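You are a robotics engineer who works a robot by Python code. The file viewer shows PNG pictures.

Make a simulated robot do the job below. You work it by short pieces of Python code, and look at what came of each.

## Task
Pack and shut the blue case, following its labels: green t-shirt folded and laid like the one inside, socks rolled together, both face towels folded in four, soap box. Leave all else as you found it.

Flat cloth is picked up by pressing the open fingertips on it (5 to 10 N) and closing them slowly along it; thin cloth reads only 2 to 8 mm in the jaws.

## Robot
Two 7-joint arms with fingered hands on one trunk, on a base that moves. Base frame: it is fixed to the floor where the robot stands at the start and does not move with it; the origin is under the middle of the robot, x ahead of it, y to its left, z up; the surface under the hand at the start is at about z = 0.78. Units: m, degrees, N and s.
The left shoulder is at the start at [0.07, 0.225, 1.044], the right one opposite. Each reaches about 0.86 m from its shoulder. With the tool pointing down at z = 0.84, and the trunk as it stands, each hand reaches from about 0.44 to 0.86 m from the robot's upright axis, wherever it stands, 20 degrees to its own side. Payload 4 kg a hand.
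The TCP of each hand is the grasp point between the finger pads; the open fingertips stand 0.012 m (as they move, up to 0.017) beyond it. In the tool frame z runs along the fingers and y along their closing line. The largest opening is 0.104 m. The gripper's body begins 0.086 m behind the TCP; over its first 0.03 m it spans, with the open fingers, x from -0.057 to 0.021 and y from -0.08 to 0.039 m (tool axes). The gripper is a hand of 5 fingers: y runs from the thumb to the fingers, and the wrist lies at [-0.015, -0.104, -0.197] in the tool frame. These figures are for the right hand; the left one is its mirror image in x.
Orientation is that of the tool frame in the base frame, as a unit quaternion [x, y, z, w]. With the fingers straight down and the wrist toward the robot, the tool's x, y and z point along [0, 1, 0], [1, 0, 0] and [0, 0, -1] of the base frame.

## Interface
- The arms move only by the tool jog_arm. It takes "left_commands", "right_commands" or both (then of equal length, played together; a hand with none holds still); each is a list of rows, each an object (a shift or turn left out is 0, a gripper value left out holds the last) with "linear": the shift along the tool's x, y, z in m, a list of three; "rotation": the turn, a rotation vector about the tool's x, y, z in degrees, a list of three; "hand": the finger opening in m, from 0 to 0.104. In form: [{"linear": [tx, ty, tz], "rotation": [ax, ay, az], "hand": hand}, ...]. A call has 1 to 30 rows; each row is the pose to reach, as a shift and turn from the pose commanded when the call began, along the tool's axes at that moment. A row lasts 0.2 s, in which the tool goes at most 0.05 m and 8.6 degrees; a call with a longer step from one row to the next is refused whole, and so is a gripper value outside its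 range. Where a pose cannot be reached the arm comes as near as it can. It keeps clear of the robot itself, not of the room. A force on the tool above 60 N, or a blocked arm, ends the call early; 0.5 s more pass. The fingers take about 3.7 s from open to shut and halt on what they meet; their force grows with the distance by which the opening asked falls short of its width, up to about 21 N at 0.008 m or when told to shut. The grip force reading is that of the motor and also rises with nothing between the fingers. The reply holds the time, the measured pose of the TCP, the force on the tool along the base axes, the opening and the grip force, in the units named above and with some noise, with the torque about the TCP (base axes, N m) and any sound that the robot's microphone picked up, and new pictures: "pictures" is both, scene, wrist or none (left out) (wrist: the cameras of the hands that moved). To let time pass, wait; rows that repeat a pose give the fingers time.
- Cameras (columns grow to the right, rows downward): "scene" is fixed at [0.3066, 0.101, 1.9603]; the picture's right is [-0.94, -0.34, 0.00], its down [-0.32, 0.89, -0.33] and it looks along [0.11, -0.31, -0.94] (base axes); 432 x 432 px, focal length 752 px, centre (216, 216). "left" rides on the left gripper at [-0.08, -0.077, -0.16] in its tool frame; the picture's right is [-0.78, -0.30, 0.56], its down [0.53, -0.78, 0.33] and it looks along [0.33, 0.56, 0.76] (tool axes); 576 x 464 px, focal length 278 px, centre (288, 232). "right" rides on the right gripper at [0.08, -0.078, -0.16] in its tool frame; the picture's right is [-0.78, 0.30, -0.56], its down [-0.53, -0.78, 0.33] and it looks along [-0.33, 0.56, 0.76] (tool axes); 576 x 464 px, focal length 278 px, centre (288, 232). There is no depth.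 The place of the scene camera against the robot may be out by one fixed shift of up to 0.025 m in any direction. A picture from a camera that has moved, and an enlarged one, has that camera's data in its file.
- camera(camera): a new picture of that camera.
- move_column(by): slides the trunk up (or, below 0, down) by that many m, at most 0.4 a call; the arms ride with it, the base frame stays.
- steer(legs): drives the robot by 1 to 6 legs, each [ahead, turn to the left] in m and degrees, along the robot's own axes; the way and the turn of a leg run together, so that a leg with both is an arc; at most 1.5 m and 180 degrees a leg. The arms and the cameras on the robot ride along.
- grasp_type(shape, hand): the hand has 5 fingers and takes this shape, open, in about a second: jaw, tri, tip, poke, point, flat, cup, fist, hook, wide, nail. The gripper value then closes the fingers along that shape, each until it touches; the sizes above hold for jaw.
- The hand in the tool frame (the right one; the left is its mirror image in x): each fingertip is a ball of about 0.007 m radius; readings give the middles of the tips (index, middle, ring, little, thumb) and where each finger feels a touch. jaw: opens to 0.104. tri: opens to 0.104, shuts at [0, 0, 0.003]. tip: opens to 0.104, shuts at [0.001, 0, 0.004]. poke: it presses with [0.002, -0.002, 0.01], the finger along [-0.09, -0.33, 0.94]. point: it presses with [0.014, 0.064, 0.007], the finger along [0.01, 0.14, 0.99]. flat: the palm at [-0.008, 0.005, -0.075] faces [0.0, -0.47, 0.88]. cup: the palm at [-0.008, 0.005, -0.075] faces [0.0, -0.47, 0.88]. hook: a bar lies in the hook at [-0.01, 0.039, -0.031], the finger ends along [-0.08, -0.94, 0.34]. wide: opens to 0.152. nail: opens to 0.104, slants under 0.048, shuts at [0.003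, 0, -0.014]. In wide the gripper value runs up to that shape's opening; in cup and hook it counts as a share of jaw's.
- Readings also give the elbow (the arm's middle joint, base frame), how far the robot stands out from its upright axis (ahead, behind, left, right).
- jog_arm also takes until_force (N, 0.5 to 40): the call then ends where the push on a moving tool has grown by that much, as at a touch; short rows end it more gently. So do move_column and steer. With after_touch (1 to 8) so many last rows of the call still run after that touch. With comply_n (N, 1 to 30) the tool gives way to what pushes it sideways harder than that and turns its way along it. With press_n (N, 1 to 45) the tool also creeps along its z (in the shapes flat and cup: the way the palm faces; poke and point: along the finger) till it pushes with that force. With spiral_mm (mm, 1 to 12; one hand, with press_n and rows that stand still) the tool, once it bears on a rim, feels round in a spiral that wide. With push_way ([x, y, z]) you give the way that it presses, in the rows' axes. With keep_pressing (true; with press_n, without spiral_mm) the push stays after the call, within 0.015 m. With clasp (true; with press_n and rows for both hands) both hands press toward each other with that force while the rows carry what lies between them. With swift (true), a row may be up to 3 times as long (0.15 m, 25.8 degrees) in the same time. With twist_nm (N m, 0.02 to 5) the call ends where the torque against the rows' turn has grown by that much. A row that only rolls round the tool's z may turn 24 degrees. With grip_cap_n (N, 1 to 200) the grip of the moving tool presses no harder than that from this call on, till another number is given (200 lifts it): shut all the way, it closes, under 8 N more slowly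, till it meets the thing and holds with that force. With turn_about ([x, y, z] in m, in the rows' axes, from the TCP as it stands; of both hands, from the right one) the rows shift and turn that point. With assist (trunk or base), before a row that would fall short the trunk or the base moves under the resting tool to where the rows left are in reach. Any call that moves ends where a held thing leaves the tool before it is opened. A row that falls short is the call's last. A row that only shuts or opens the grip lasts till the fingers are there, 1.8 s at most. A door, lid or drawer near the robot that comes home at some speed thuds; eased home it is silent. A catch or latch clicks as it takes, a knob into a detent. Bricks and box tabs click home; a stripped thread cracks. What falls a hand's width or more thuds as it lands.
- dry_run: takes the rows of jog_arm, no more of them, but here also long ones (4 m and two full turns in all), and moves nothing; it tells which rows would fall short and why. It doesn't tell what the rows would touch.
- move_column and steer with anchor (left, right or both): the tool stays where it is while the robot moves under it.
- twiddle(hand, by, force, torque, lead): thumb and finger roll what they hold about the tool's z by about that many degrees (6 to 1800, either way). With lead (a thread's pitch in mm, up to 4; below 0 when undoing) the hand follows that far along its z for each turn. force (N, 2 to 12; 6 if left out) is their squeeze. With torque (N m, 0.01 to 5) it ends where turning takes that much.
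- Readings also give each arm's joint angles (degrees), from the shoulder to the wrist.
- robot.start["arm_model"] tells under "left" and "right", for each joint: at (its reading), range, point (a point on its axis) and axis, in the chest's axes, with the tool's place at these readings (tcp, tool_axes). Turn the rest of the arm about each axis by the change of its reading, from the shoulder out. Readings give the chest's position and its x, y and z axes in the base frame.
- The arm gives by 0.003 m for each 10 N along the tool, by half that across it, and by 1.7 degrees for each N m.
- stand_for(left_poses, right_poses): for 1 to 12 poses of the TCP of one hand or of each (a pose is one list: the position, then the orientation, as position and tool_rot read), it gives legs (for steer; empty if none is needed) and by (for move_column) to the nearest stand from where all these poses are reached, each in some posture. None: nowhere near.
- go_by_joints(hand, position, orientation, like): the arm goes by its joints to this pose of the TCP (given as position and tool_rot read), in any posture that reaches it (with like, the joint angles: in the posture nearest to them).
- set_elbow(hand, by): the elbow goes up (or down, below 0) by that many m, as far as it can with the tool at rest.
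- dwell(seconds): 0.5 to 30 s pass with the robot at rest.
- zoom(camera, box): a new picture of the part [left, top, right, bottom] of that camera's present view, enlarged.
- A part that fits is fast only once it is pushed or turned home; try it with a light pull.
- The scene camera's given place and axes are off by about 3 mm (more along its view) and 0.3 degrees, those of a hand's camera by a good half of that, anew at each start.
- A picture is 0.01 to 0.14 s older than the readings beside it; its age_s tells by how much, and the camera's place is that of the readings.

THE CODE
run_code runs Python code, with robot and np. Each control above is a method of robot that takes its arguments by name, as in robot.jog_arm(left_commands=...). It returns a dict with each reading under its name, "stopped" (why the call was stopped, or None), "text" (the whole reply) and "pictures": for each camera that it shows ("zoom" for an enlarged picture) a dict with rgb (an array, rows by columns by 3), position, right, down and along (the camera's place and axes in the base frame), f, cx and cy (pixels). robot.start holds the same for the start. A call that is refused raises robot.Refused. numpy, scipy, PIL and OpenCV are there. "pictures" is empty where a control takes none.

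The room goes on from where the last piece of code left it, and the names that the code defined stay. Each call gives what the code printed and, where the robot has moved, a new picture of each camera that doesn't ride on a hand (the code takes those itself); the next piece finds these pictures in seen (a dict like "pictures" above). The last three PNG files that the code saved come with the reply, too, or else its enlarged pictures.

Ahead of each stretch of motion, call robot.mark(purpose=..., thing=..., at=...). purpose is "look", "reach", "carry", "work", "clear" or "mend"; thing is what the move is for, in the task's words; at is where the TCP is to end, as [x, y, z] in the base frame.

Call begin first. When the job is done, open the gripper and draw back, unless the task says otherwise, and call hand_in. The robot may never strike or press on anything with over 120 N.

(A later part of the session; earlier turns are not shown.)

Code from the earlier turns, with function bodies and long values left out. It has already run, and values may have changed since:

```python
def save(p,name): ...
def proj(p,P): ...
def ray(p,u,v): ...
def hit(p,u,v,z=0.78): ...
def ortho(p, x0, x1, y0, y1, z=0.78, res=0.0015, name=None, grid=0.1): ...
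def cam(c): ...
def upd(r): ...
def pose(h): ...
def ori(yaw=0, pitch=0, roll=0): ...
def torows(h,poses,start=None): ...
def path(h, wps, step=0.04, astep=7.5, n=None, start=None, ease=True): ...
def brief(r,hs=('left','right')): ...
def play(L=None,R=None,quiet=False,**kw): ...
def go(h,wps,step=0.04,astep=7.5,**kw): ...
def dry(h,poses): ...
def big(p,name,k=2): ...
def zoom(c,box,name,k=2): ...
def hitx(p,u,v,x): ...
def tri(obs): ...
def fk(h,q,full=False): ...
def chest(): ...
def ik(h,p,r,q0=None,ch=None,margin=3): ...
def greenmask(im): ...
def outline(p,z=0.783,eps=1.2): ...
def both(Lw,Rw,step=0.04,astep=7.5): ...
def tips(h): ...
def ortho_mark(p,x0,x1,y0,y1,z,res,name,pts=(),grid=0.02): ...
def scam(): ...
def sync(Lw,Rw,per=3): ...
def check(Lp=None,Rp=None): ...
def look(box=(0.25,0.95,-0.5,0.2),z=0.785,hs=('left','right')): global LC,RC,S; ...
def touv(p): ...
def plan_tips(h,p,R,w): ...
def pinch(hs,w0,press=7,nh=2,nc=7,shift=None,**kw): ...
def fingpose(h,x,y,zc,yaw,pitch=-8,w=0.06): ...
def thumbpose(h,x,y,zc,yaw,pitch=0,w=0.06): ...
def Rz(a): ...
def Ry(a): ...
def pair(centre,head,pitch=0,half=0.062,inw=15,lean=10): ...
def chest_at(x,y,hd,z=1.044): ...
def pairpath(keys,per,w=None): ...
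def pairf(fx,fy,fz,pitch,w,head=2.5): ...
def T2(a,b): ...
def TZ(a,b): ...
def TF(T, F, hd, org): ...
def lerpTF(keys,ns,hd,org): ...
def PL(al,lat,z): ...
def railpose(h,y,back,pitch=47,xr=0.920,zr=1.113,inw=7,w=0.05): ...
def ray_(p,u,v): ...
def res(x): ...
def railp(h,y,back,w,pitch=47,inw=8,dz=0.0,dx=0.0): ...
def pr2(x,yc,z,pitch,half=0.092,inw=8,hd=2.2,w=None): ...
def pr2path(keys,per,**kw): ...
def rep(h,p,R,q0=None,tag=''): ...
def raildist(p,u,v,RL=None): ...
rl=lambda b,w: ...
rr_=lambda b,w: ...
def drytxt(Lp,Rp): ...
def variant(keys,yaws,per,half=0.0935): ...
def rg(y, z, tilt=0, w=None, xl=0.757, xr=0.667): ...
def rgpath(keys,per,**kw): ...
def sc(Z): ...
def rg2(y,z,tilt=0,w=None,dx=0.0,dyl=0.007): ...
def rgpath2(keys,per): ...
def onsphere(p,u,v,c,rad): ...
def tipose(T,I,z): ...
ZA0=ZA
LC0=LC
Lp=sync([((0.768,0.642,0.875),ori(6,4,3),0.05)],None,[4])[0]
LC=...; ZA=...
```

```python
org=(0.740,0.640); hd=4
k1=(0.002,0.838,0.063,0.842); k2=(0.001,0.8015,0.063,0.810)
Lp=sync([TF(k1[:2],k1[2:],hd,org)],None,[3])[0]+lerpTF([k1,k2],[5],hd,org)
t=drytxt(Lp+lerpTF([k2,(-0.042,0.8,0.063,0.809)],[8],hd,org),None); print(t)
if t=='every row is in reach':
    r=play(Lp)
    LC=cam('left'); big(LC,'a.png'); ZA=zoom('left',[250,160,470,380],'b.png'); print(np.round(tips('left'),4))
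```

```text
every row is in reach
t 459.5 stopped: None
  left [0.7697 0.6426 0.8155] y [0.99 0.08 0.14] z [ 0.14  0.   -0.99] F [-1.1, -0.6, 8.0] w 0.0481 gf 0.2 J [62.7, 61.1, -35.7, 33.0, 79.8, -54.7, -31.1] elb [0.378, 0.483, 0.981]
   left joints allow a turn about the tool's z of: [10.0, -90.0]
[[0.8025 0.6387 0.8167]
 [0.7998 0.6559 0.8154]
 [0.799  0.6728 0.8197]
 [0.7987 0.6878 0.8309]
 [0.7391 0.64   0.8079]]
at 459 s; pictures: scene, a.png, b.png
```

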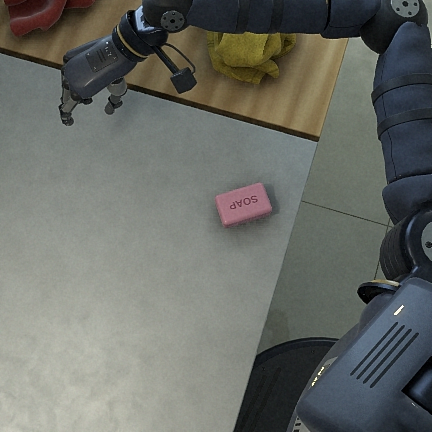

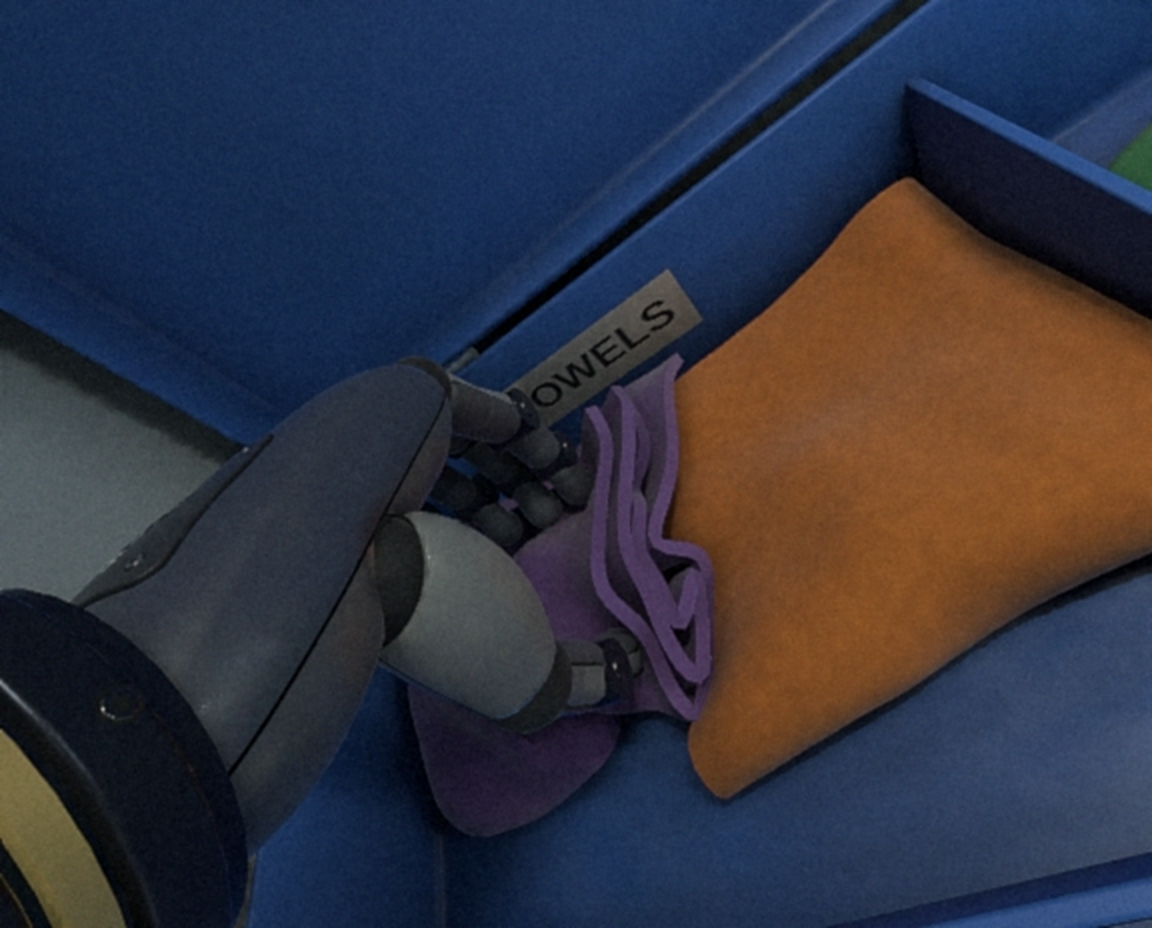

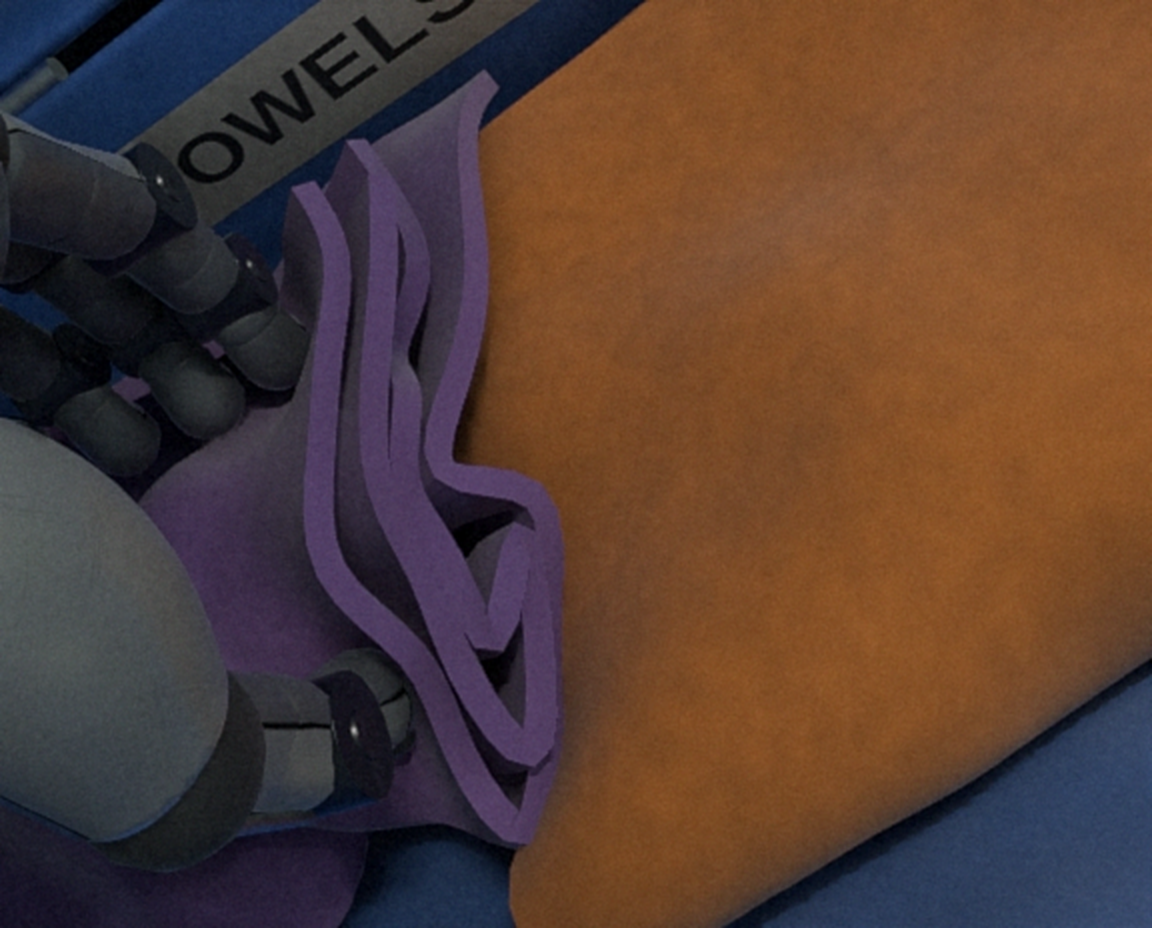

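```python
k3=(-0.034,0.803,0.063,0.809)
Lp=lerpTF([(0.001,0.803,0.063,0.810),k3],[8],hd,org)
r=play(Lp)
LC=cam('left'); big(LC,'a.png'); ZA=zoom('left',[250,160,470,410],'b.png'); print(np.round(tips('left'),4))
```

```text
t 461.6 stopped: None
  left [0.756  0.6407 0.8074] y [0.99 0.07 0.08] z [ 0.08  0.01 -1.  ] F [-0.3, -0.5, 3.9] w 0.0851 gf 0.1 J [60.6, 62.8, -36.5, 36.6, 78.9, -56.8, -28.2] elb [0.3689, 0.488, 0.979]
   left joints allow a turn about the tool's z of: [10.0, -90.0]
[[0.81   0.6391 0.8097]
 [0.8077 0.6552 0.8076]
 [0.8019 0.6721 0.8115]
 [0.7989 0.6865 0.8269]
 [0.7072 0.6374 0.8009]]
at 462 s; pictures: scene, a.png, b.png
```

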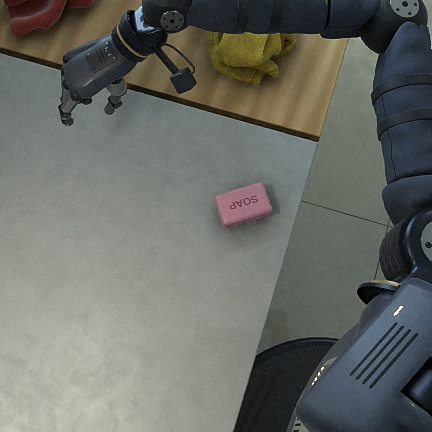

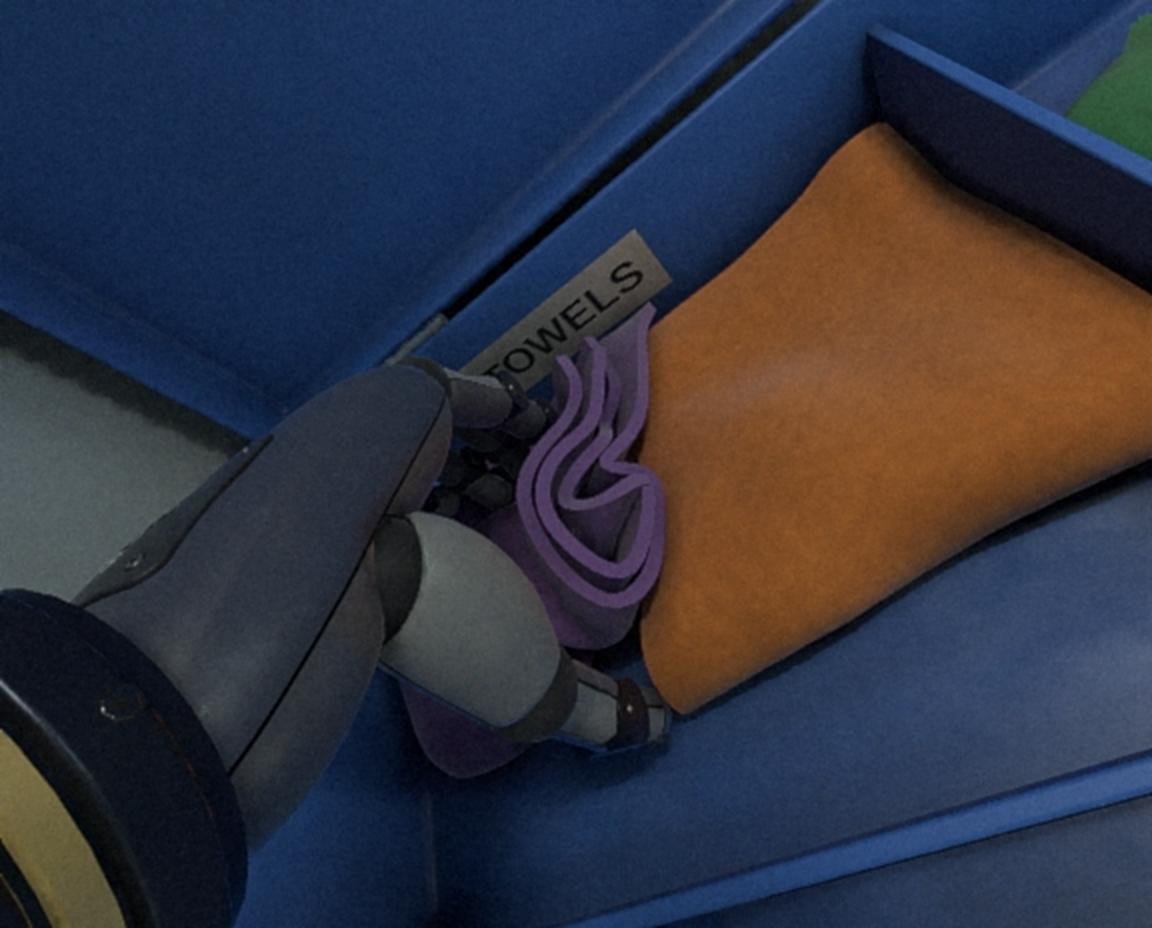

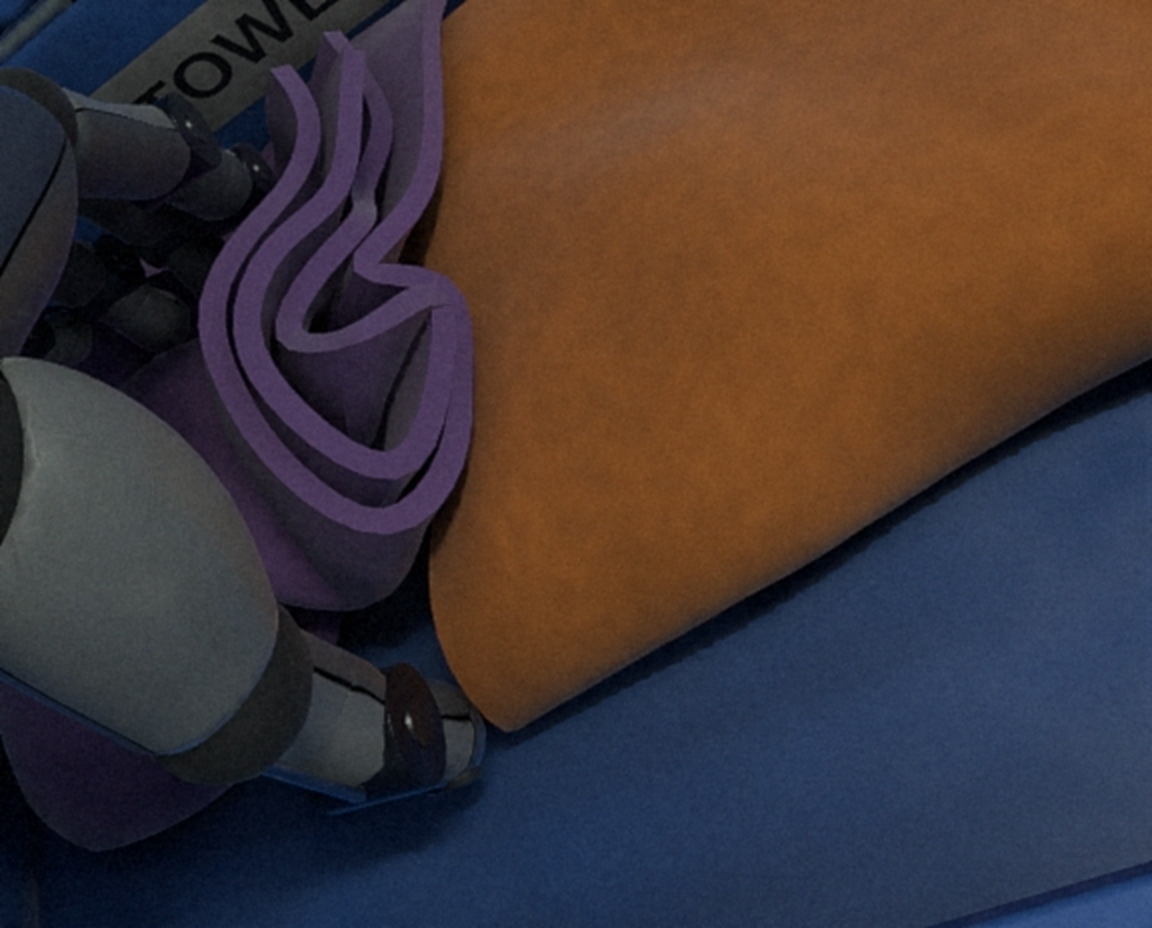

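```python
robot.mark(purpose='mend',thing='purple face towel',at=[0.728,0.615,0.83])
Lp=sync([((0.756,0.642,0.85),ori(4,6,2),0.09),((0.745,0.625,0.89),ori(-3,6,14),0.09),((0.728,0.588,0.895),ori(-12,5,30),0.09)],None,[2,3,3])[0]
if check(Lp):
    r=play(Lp)
    LC0=cam('left'); ZA0=zoom('left',[250,160,470,380],'c.png')
    r=upd(robot.grasp_type(shape='tip',hand='left')); brief(r,['left'])
    LC=cam('left'); big(LC,'a.png'); print(np.round(tips('left'),4))
```

```text
t 463.7 stopped: None
  left [0.7294 0.5883 0.8914] y [ 0.98 -0.21  0.07] z [ 0.16  0.47 -0.87] F [-0.9, -1.0, -1.4] w 0.0891 gf 0.1 J [55.7, 80.2, -46.1, 80.9, 60.8, -54.0, -11.5] elb [0.29, 0.532, 1.017]
   left joints allow a turn about the tool's z of: [80.0, -170.0]
t 464.6 stopped: None
  left [0.729  0.5889 0.8915] y [ 0.98 -0.21  0.07] z [ 0.16  0.47 -0.87] F [-1.4, -0.8, -1.9] w 0.097 gf 0.1 J [55.7, 80.3, -46.1, 80.8, 61.1, -54.0, -11.6] elb [0.29, 0.532, 1.017]
[[0.7866 0.5778 0.8939]
 [0.7195 0.5776 0.9317]
 [0.7174 0.588  0.9466]
 [0.7171 0.5958 0.9574]
 [0.6709 0.6022 0.8853]]
at 465 s; pictures: scene, c.png, a.png
```

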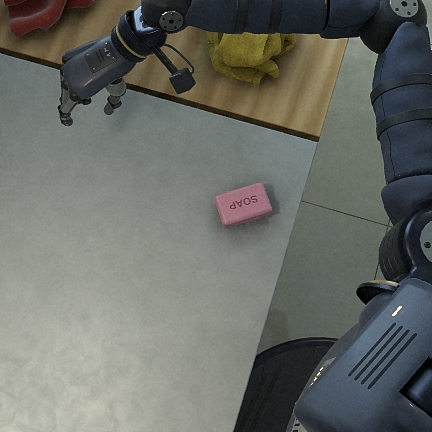

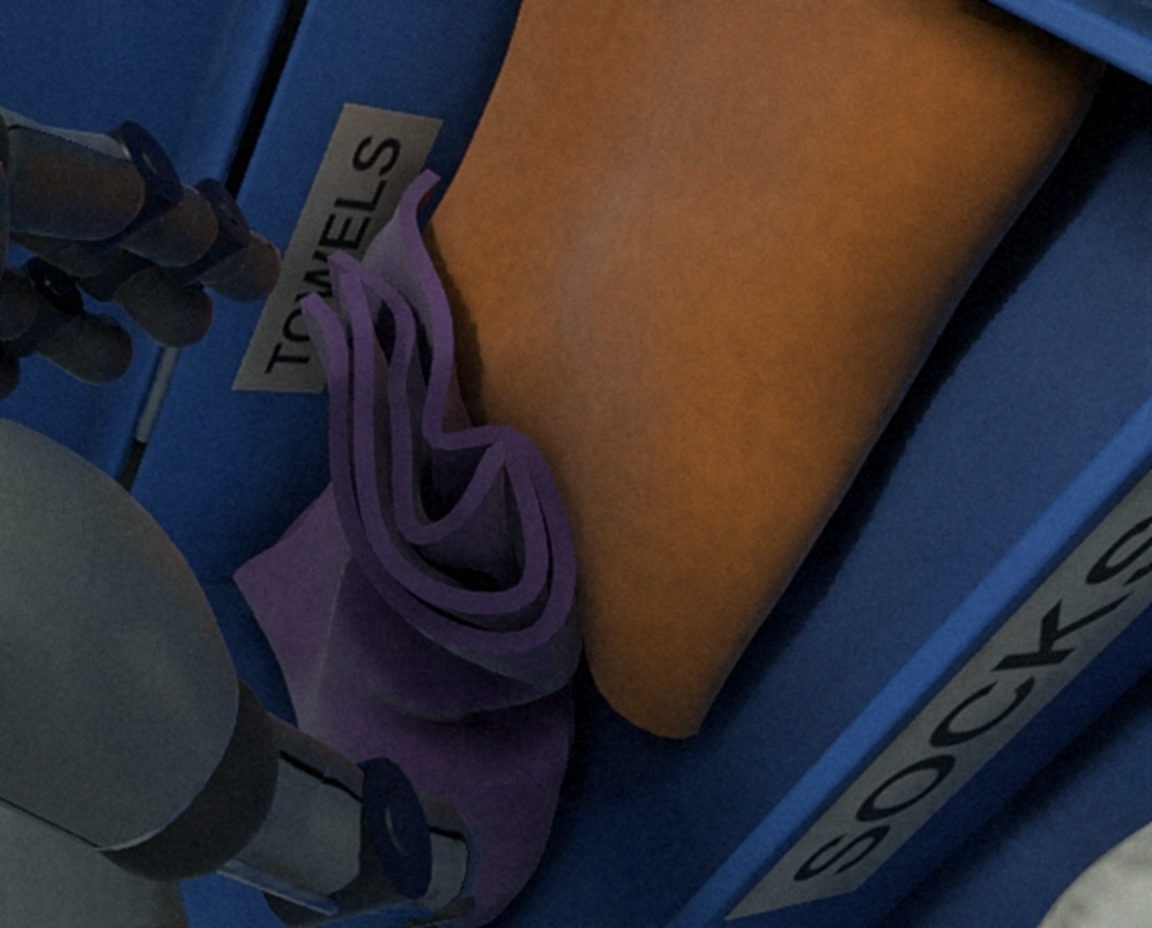

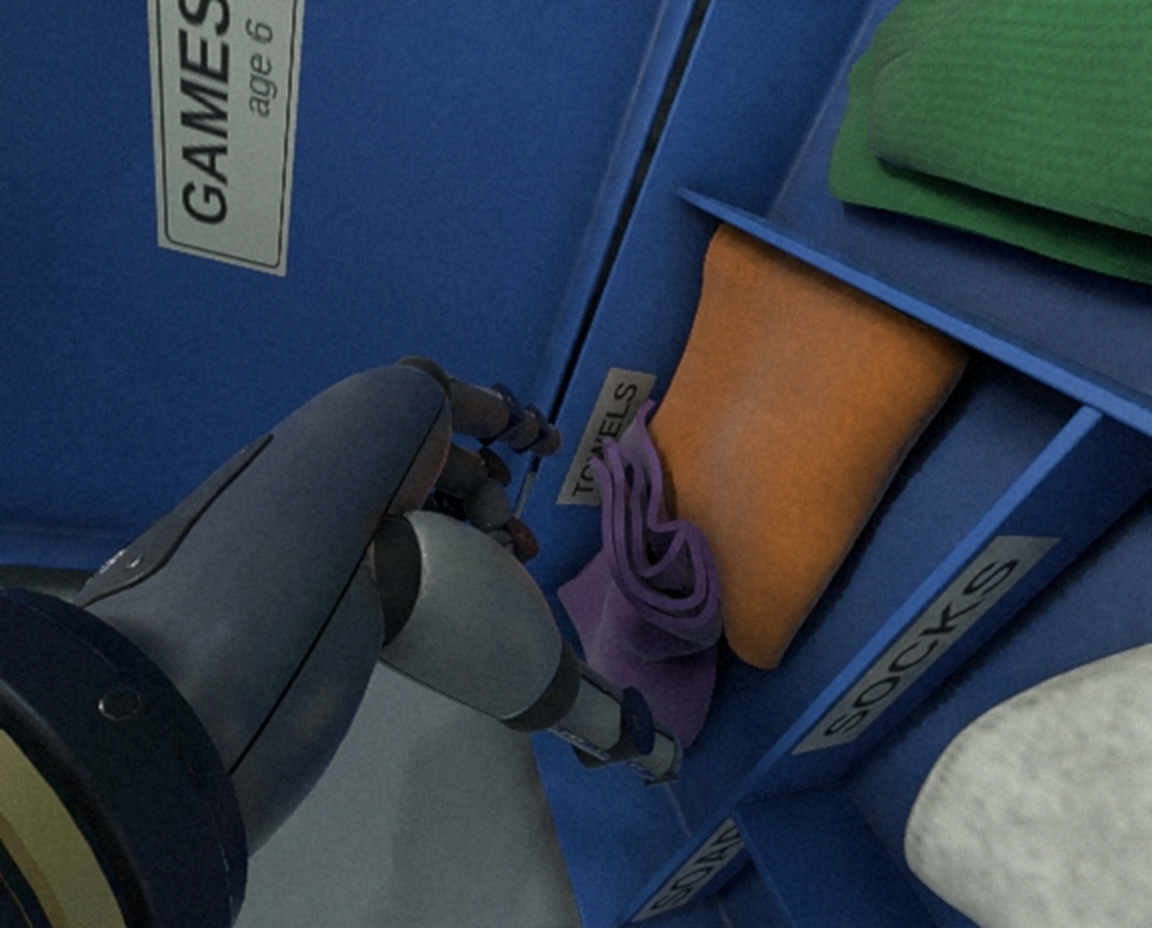

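```python
ZA0=zoom('left',[270,190,400,350],'c.png'); LC0=LC
ZAp=ZA0
c=hit(LC,672/2,572/2,0.84); print(np.round(c,4),np.round(LC['position'],3),np.round(ray(LC,672/2,572/2),2))
Re=ori(-12,0,32); we=0.032
def at_index(P,R,w): return np.array(P)-R.apply([-0.001,w/2+0.007,0.004])
P=c-Re.apply([0,0,0.042])
Lp=sync([(at_index(P,Re,we),Re,we)],None,[11])[0]
if check(Lp):
    r=play(Lp)
    LC=cam('left'); big(LC,'a.png'); ZA=zoom('left',[270,190,400,350],'b.png'); print(np.round(tips('left'),4))
    big(ZAp,'c.png')
```

```text
[0.7401 0.6054 0.84  ] [0.615 0.461 0.985] [ 0.52  0.6  -0.6 ]
t 470.3 stopped: None
  left [0.7133 0.5867 0.8794] y [ 0.98 -0.21 -0.  ] z [ 0.11  0.51 -0.85] F [-2.1, 0.1, -1.9] w 0.0318 gf 0.0 J [54.4, 81.6, -47.1, 84.0, 58.9, -56.4, -10.4] elb [0.284, 0.534, 1.02]
   left joints allow a turn about the tool's z of: [90.0, -170.0]
[[0.7361 0.5845 0.8759]
 [0.7056 0.5709 0.924 ]
 [0.7037 0.5805 0.9405]
 [0.7063 0.5868 0.9514]
 [0.6901 0.5934 0.8768]]
at 470 s; pictures: scene, a.png, b.png, c.png
```

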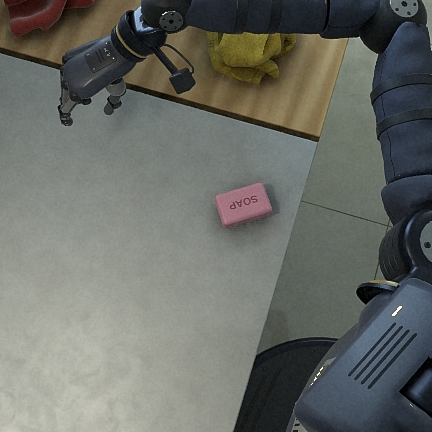

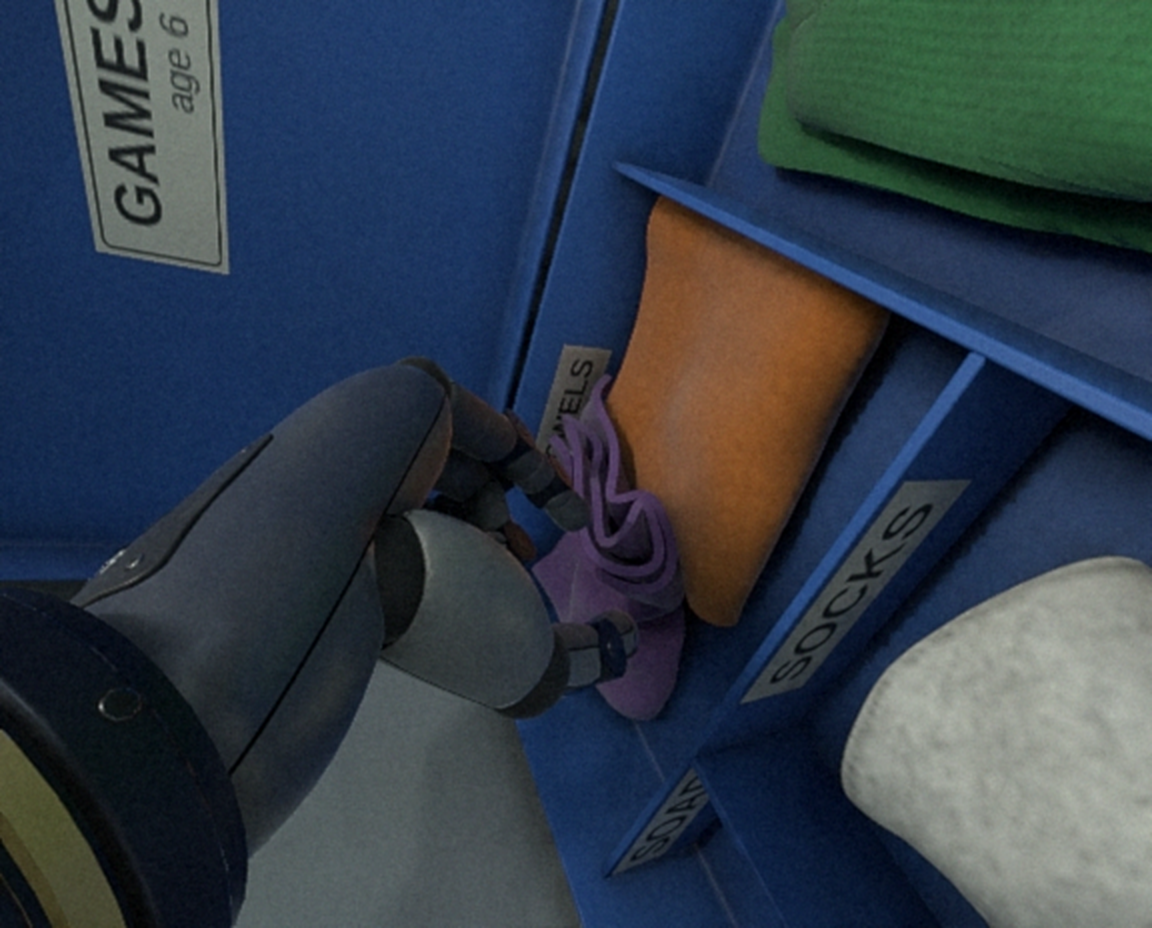

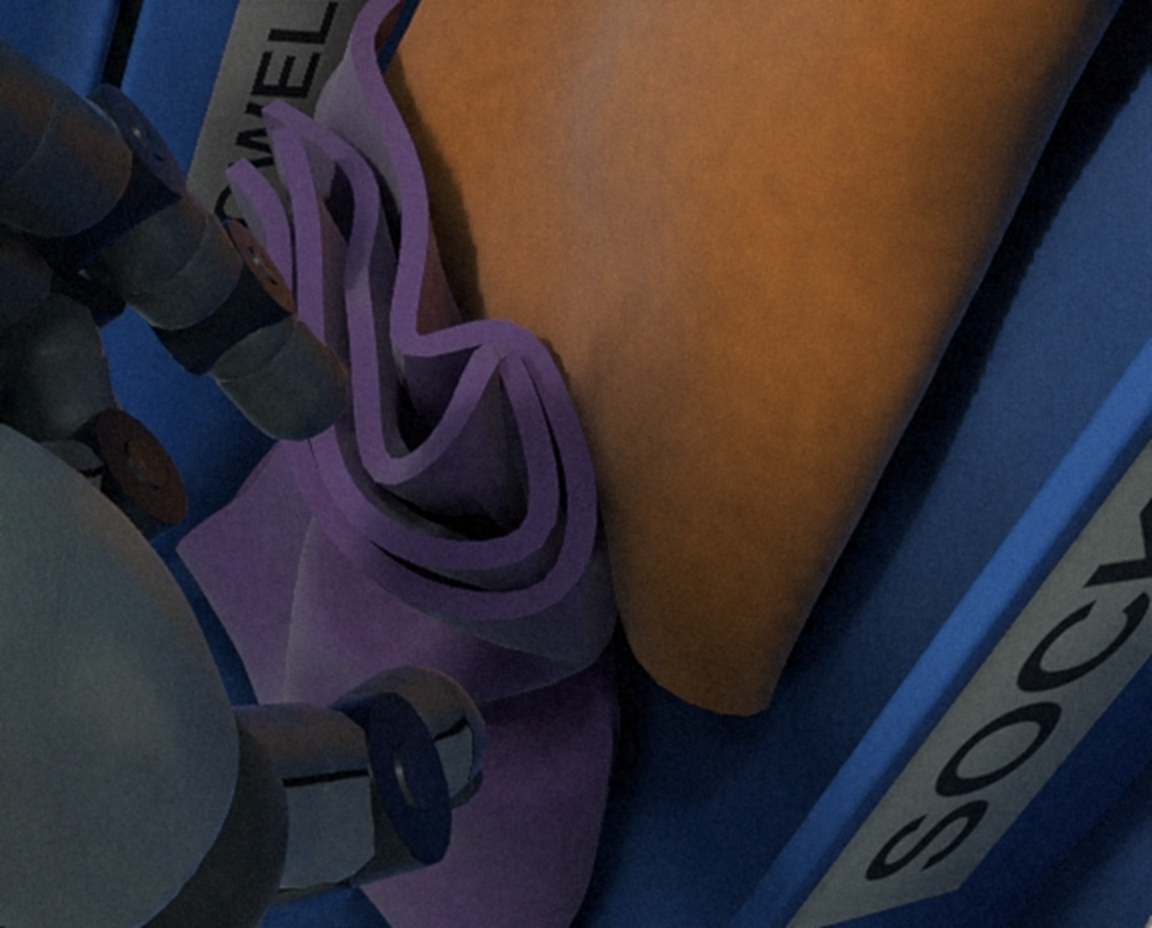

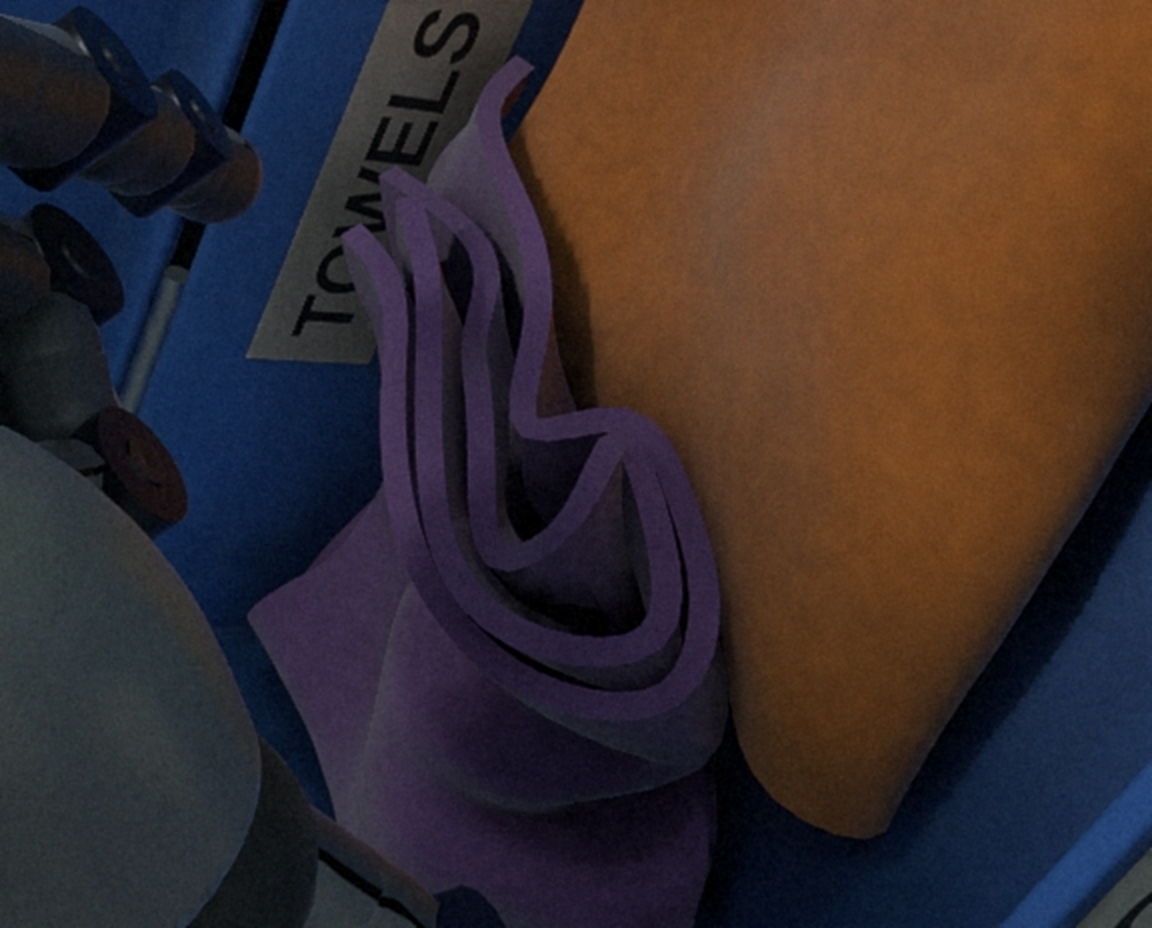

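```python
print(np.round(ZAp['position'],4),np.round(ZA['position'],4))
PT_={}
for nm,a,b in[('knee',(623,460),(500,371)),('Z tip',(506,571),(388,486)),('L1 wave',(536,418),(418,335)),('apex in',(632,630),(512,532)),('L4 corner',(358,225),(242,160)),('tube end',(247,616),(176,545)),('orange c',(885,832),(768,710))]:
    q,e=tri([(ZAp,a[0]/2,a[1]/2),(ZA,b[0]/2,b[1]/2)]); print(nm,np.round(q,4),e); PT_[nm]=q
for z in(0.83,0.84,0.85): print(z,np.round(hit(ZA,475/2,490/2,z),4))
```

```text
[0.6152 0.4606 0.9851] [0.6052 0.4541 0.9737]
knee [0.7566 0.6023 0.8249] [0.0001, 0.0001]
Z tip [0.7446 0.6136 0.8469] [0.0001, 0.0001]
L1 wave [0.7725 0.6088 0.8298] [0.0001, 0.0001]
apex in [0.7318 0.6117 0.8321] [0.0001, 0.0001]
L4 corner [0.8241 0.611  0.842 ] [0.0, 0.0]
tube end [0.825  0.7209 0.8247] [0.0006, 0.0006]
orange c [0.7034 0.6249 0.7942] [0.0001, 0.0001]
0.83 [0.7445 0.6163 0.83  ]
0.84 [0.7348 0.605  0.84  ]
0.85 [0.7251 0.5937 0.85  ]
at 470 s; pictures: none, as the robot has not moved
```

```python
Re=ori(-12,0,37); we=0.032
cen=np.array([0.7415,0.6105,0.8345])
Ps=[cen-0.018*np.array([0.15,0.75,-0.64]),cen,cen+0.014*np.array([0.15,0.88,-0.45])]
Lp=sync([(at_index(P,Re,we),Re,we) for P in Ps],None,[3,3,3])[0]
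if check(Lp):
    r=play(Lp)
    LC=cam('left'); big(LC,'a.png'); ZA=zoom('left',[240,200,370,360],'b.png'); print(np.round(tips('left'),4))
```

```text
t 472.4 stopped: None
  left [0.7203 0.6261 0.8316] y [ 0.98 -0.21  0.  ] z [ 0.13  0.59 -0.8 ] F [-0.8, 0.0, 1.0] w 0.0319 gf 0.0 J [49.0, 80.6, -49.9, 78.4, 53.2, -45.7, -10.0] elb [0.285, 0.532, 1.01]
   left joints allow a turn about the tool's z of: [80.0, -160.0]
[[0.7432 0.6242 0.8284]
 [0.7116 0.6061 0.8743]
 [0.7094 0.6141 0.8916]
 [0.7118 0.6193 0.9032]
 [0.6971 0.6331 0.8292]]
at 473 s; pictures: scene, a.png, b.png
```

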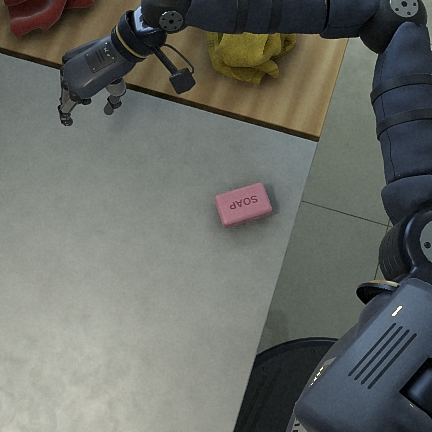

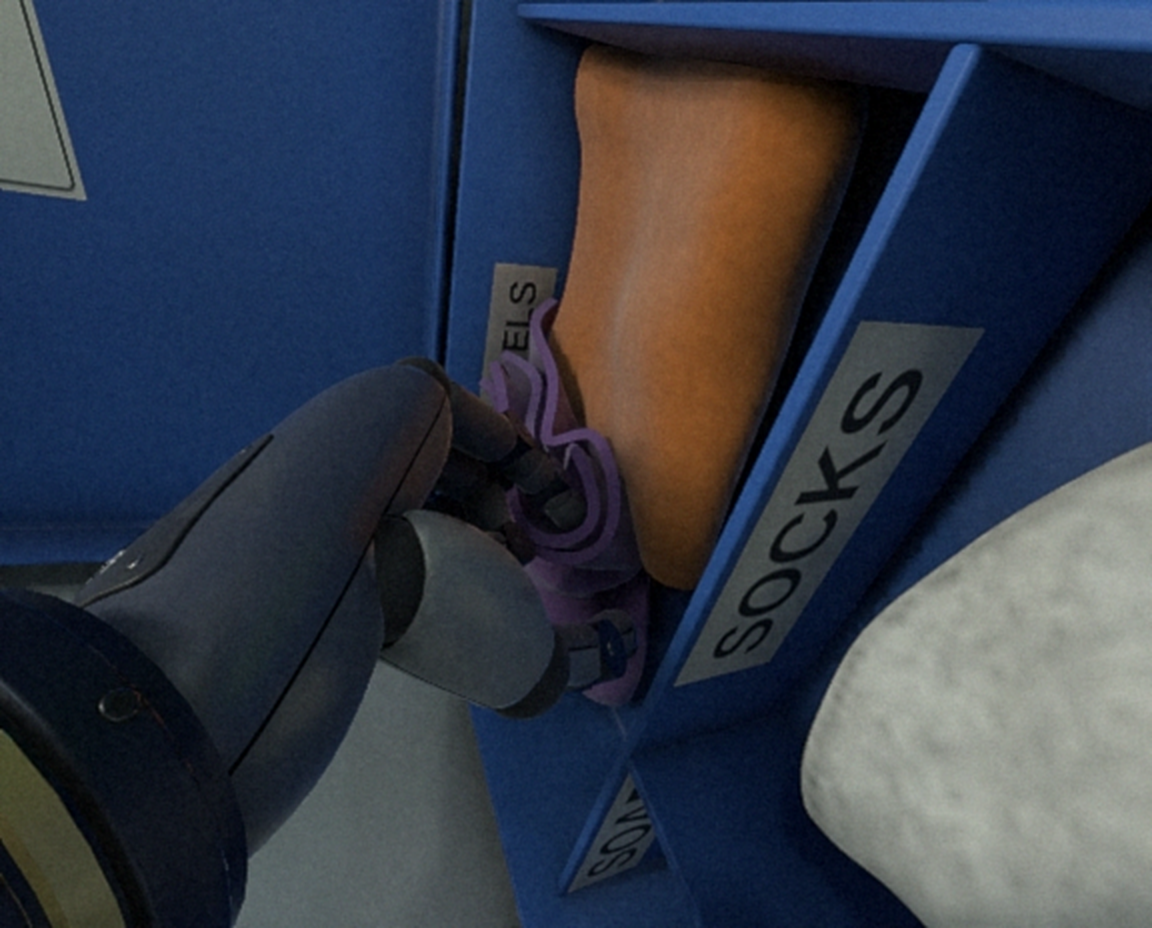

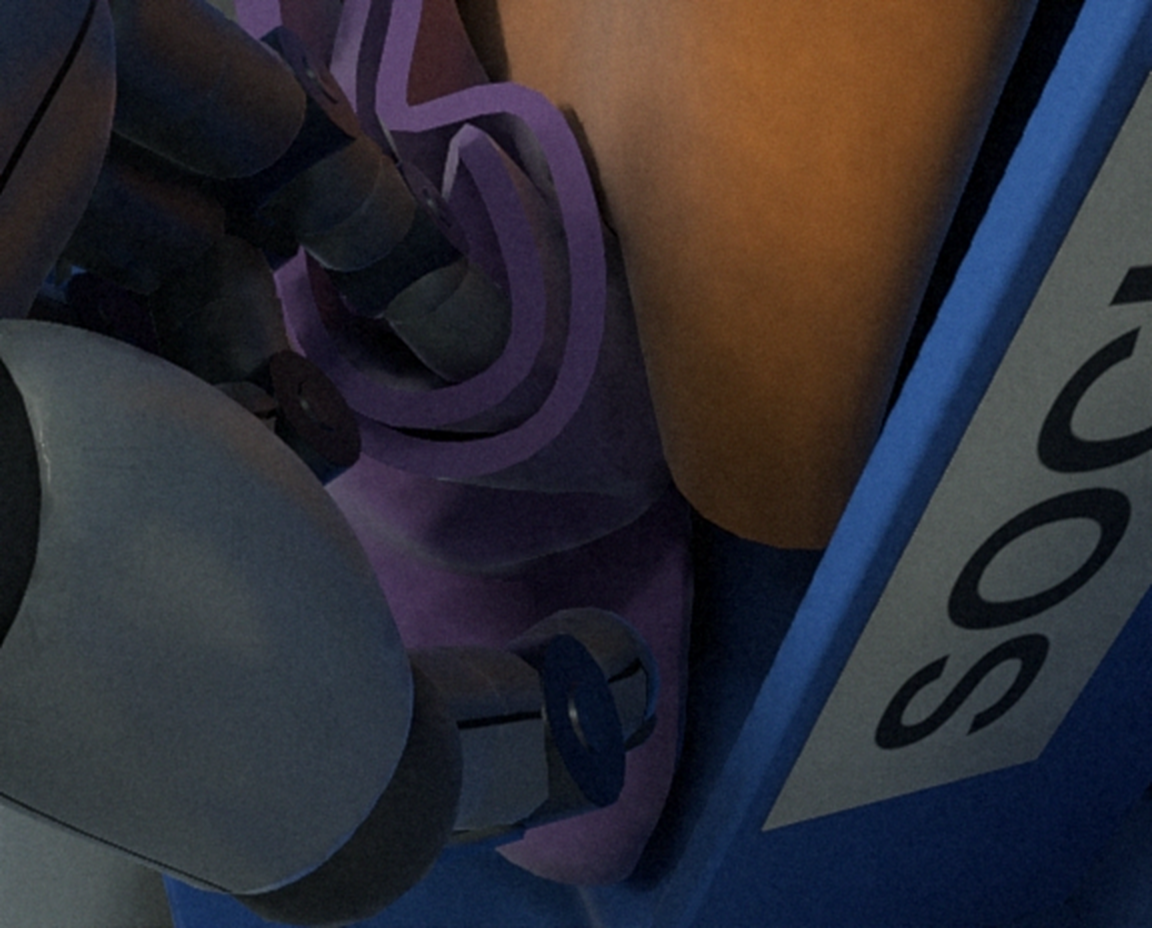

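```python
p0=pose('left')[0]
Lp=[(p0+np.array([0.001,0.002,-0.001])*min(1,(i+1)/3),Re,w) for i,w in enumerate((0.027,0.022,0.017,0.012,0.006,0.0,0.0))]
r=play(Lp,grip_cap_n=9)
LC=cam('left'); big(LC,'a.png'); ZA=zoom('left',[240,200,370,360],'b.png'); print(np.round(tips('left'),4))
```

```text
t 475.8 stopped: None
  left [0.7214 0.6285 0.8311] y [ 0.98 -0.21  0.  ] z [ 0.13  0.59 -0.8 ] F [-0.5, -0.4, 0.8] w 0.0109 gf 9.0 J [49.1, 80.3, -49.8, 77.6, 53.4, -45.5, -10.6] elb [0.286, 0.532, 1.009]
   left joints allow a turn about the tool's z of: [70.0, -160.0]
[[0.7303 0.6273 0.8281]
 [0.7128 0.6001 0.8831]
 [0.7112 0.611  0.8986]
 [0.7118 0.6165 0.9092]
 [0.7133 0.6307 0.8294]]
at 476 s; pictures: scene, a.png, b.png
```

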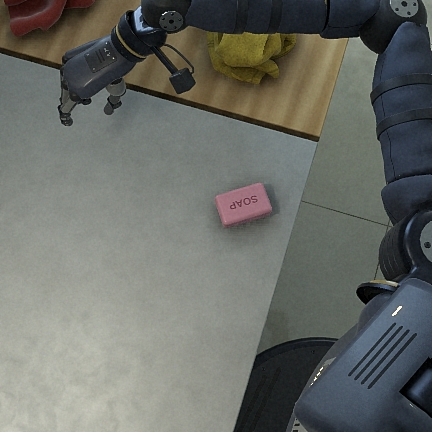

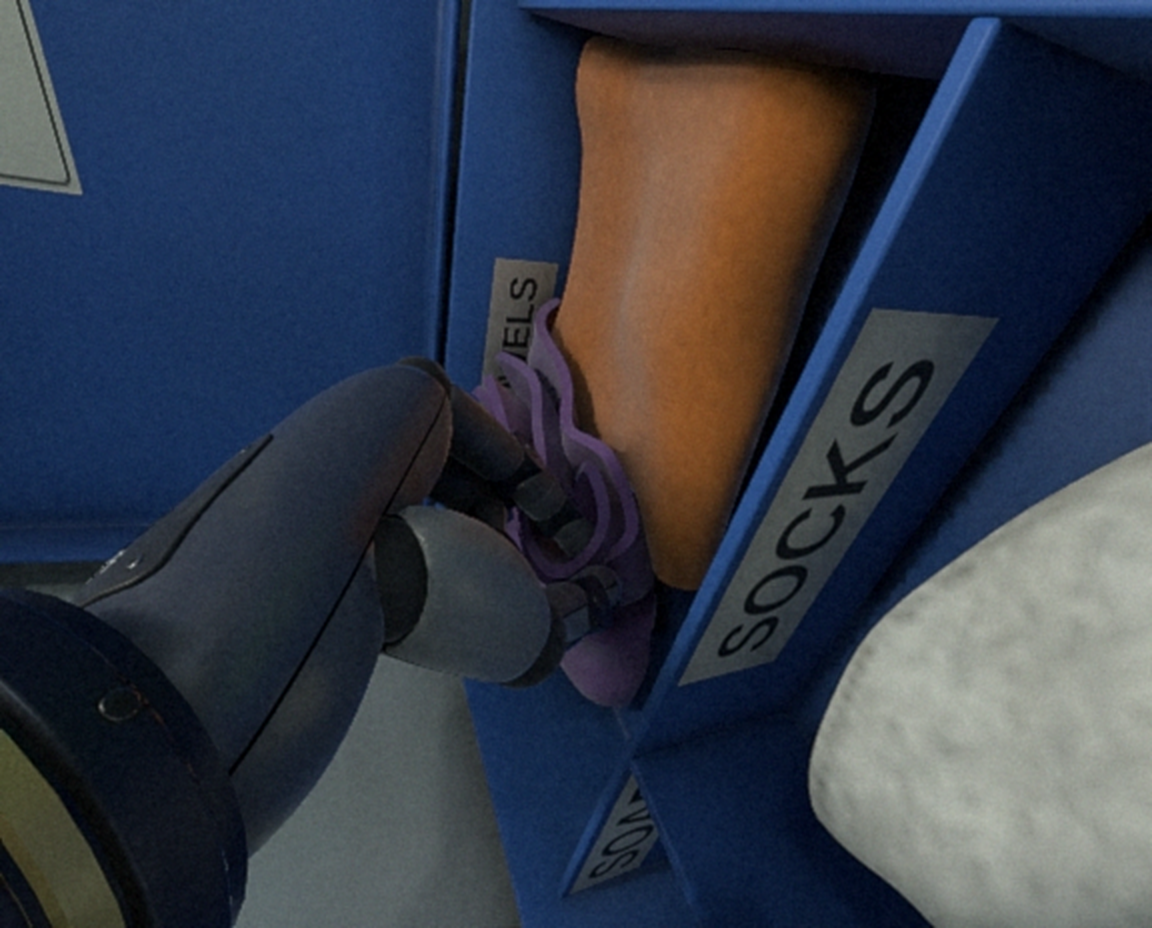

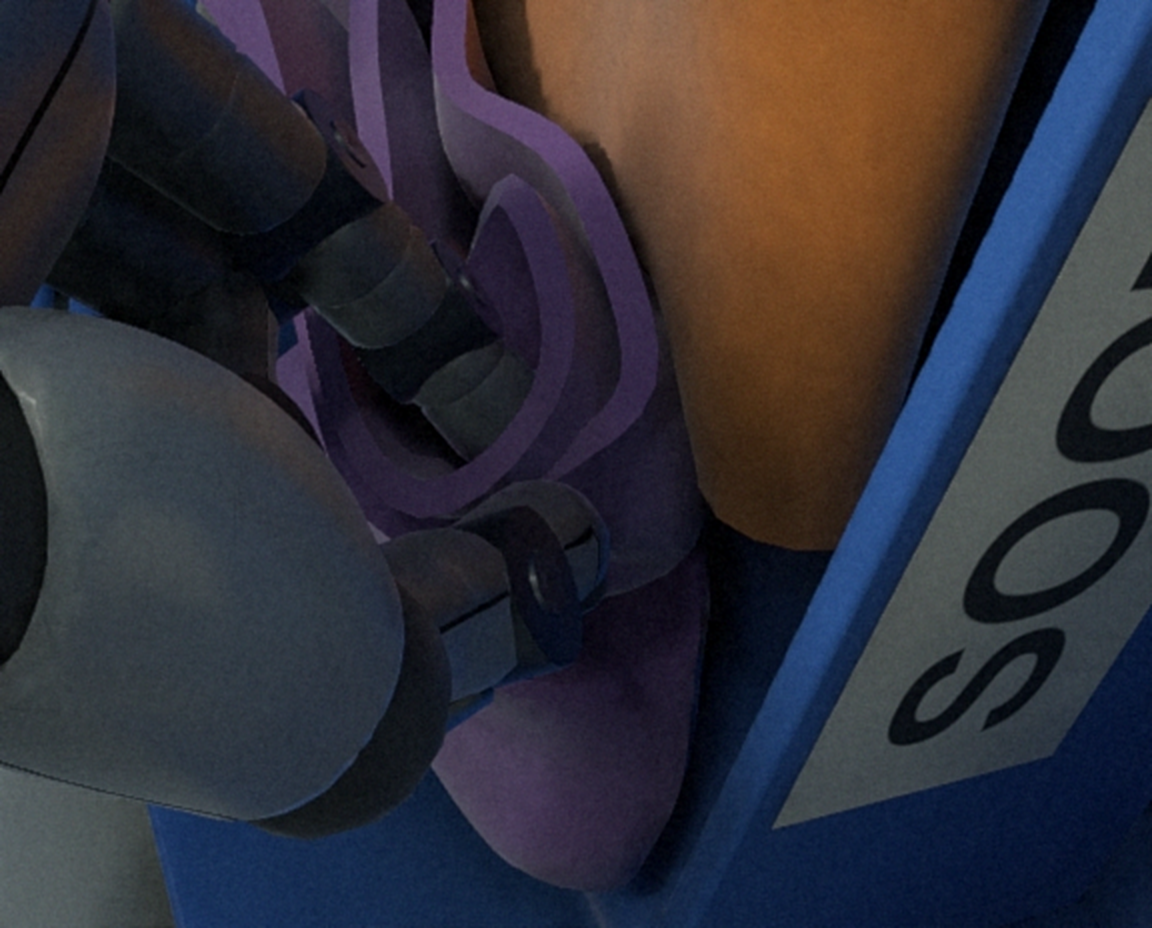

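```python
Re2=ori(-6,0,38)
Lp=sync([((0.703,0.620,0.843),ori(-9,0,38)),((0.680,0.608,0.847),Re2)],None,[4,5])[0]
if check(Lp):
    r=play(Lp)
    LC=cam('left'); big(LC,'a.png'); ZA=zoom('left',[200,130,380,360],'b.png'); print(np.round(tips('left'),4))
```

```text
t 478.1 stopped: None
  left [0.6801 0.6079 0.8476] y [ 0.99 -0.11 -0.  ] z [ 0.06  0.61 -0.79] F [-0.9, 0.3, -0.9] w 0.0103 gf 4.3 J [46.5, 87.4, -50.2, 91.2, 47.0, -52.4, 5.8] elb [0.256, 0.541, 1.034]
   left joints allow a turn about the tool's z of: [120.0, -120.0] | left_touch: [-, -, -, -, [-0.0027, -0.0134, 0.0081]]
[[0.6891 0.6076 0.8446]
 [0.6747 0.5784 0.8994]
 [0.6746 0.5876 0.9158]
 [0.6742 0.5949 0.9266]
 [0.6721 0.609  0.848 ]]
at 478 s; pictures: scene, a.png, b.png
```

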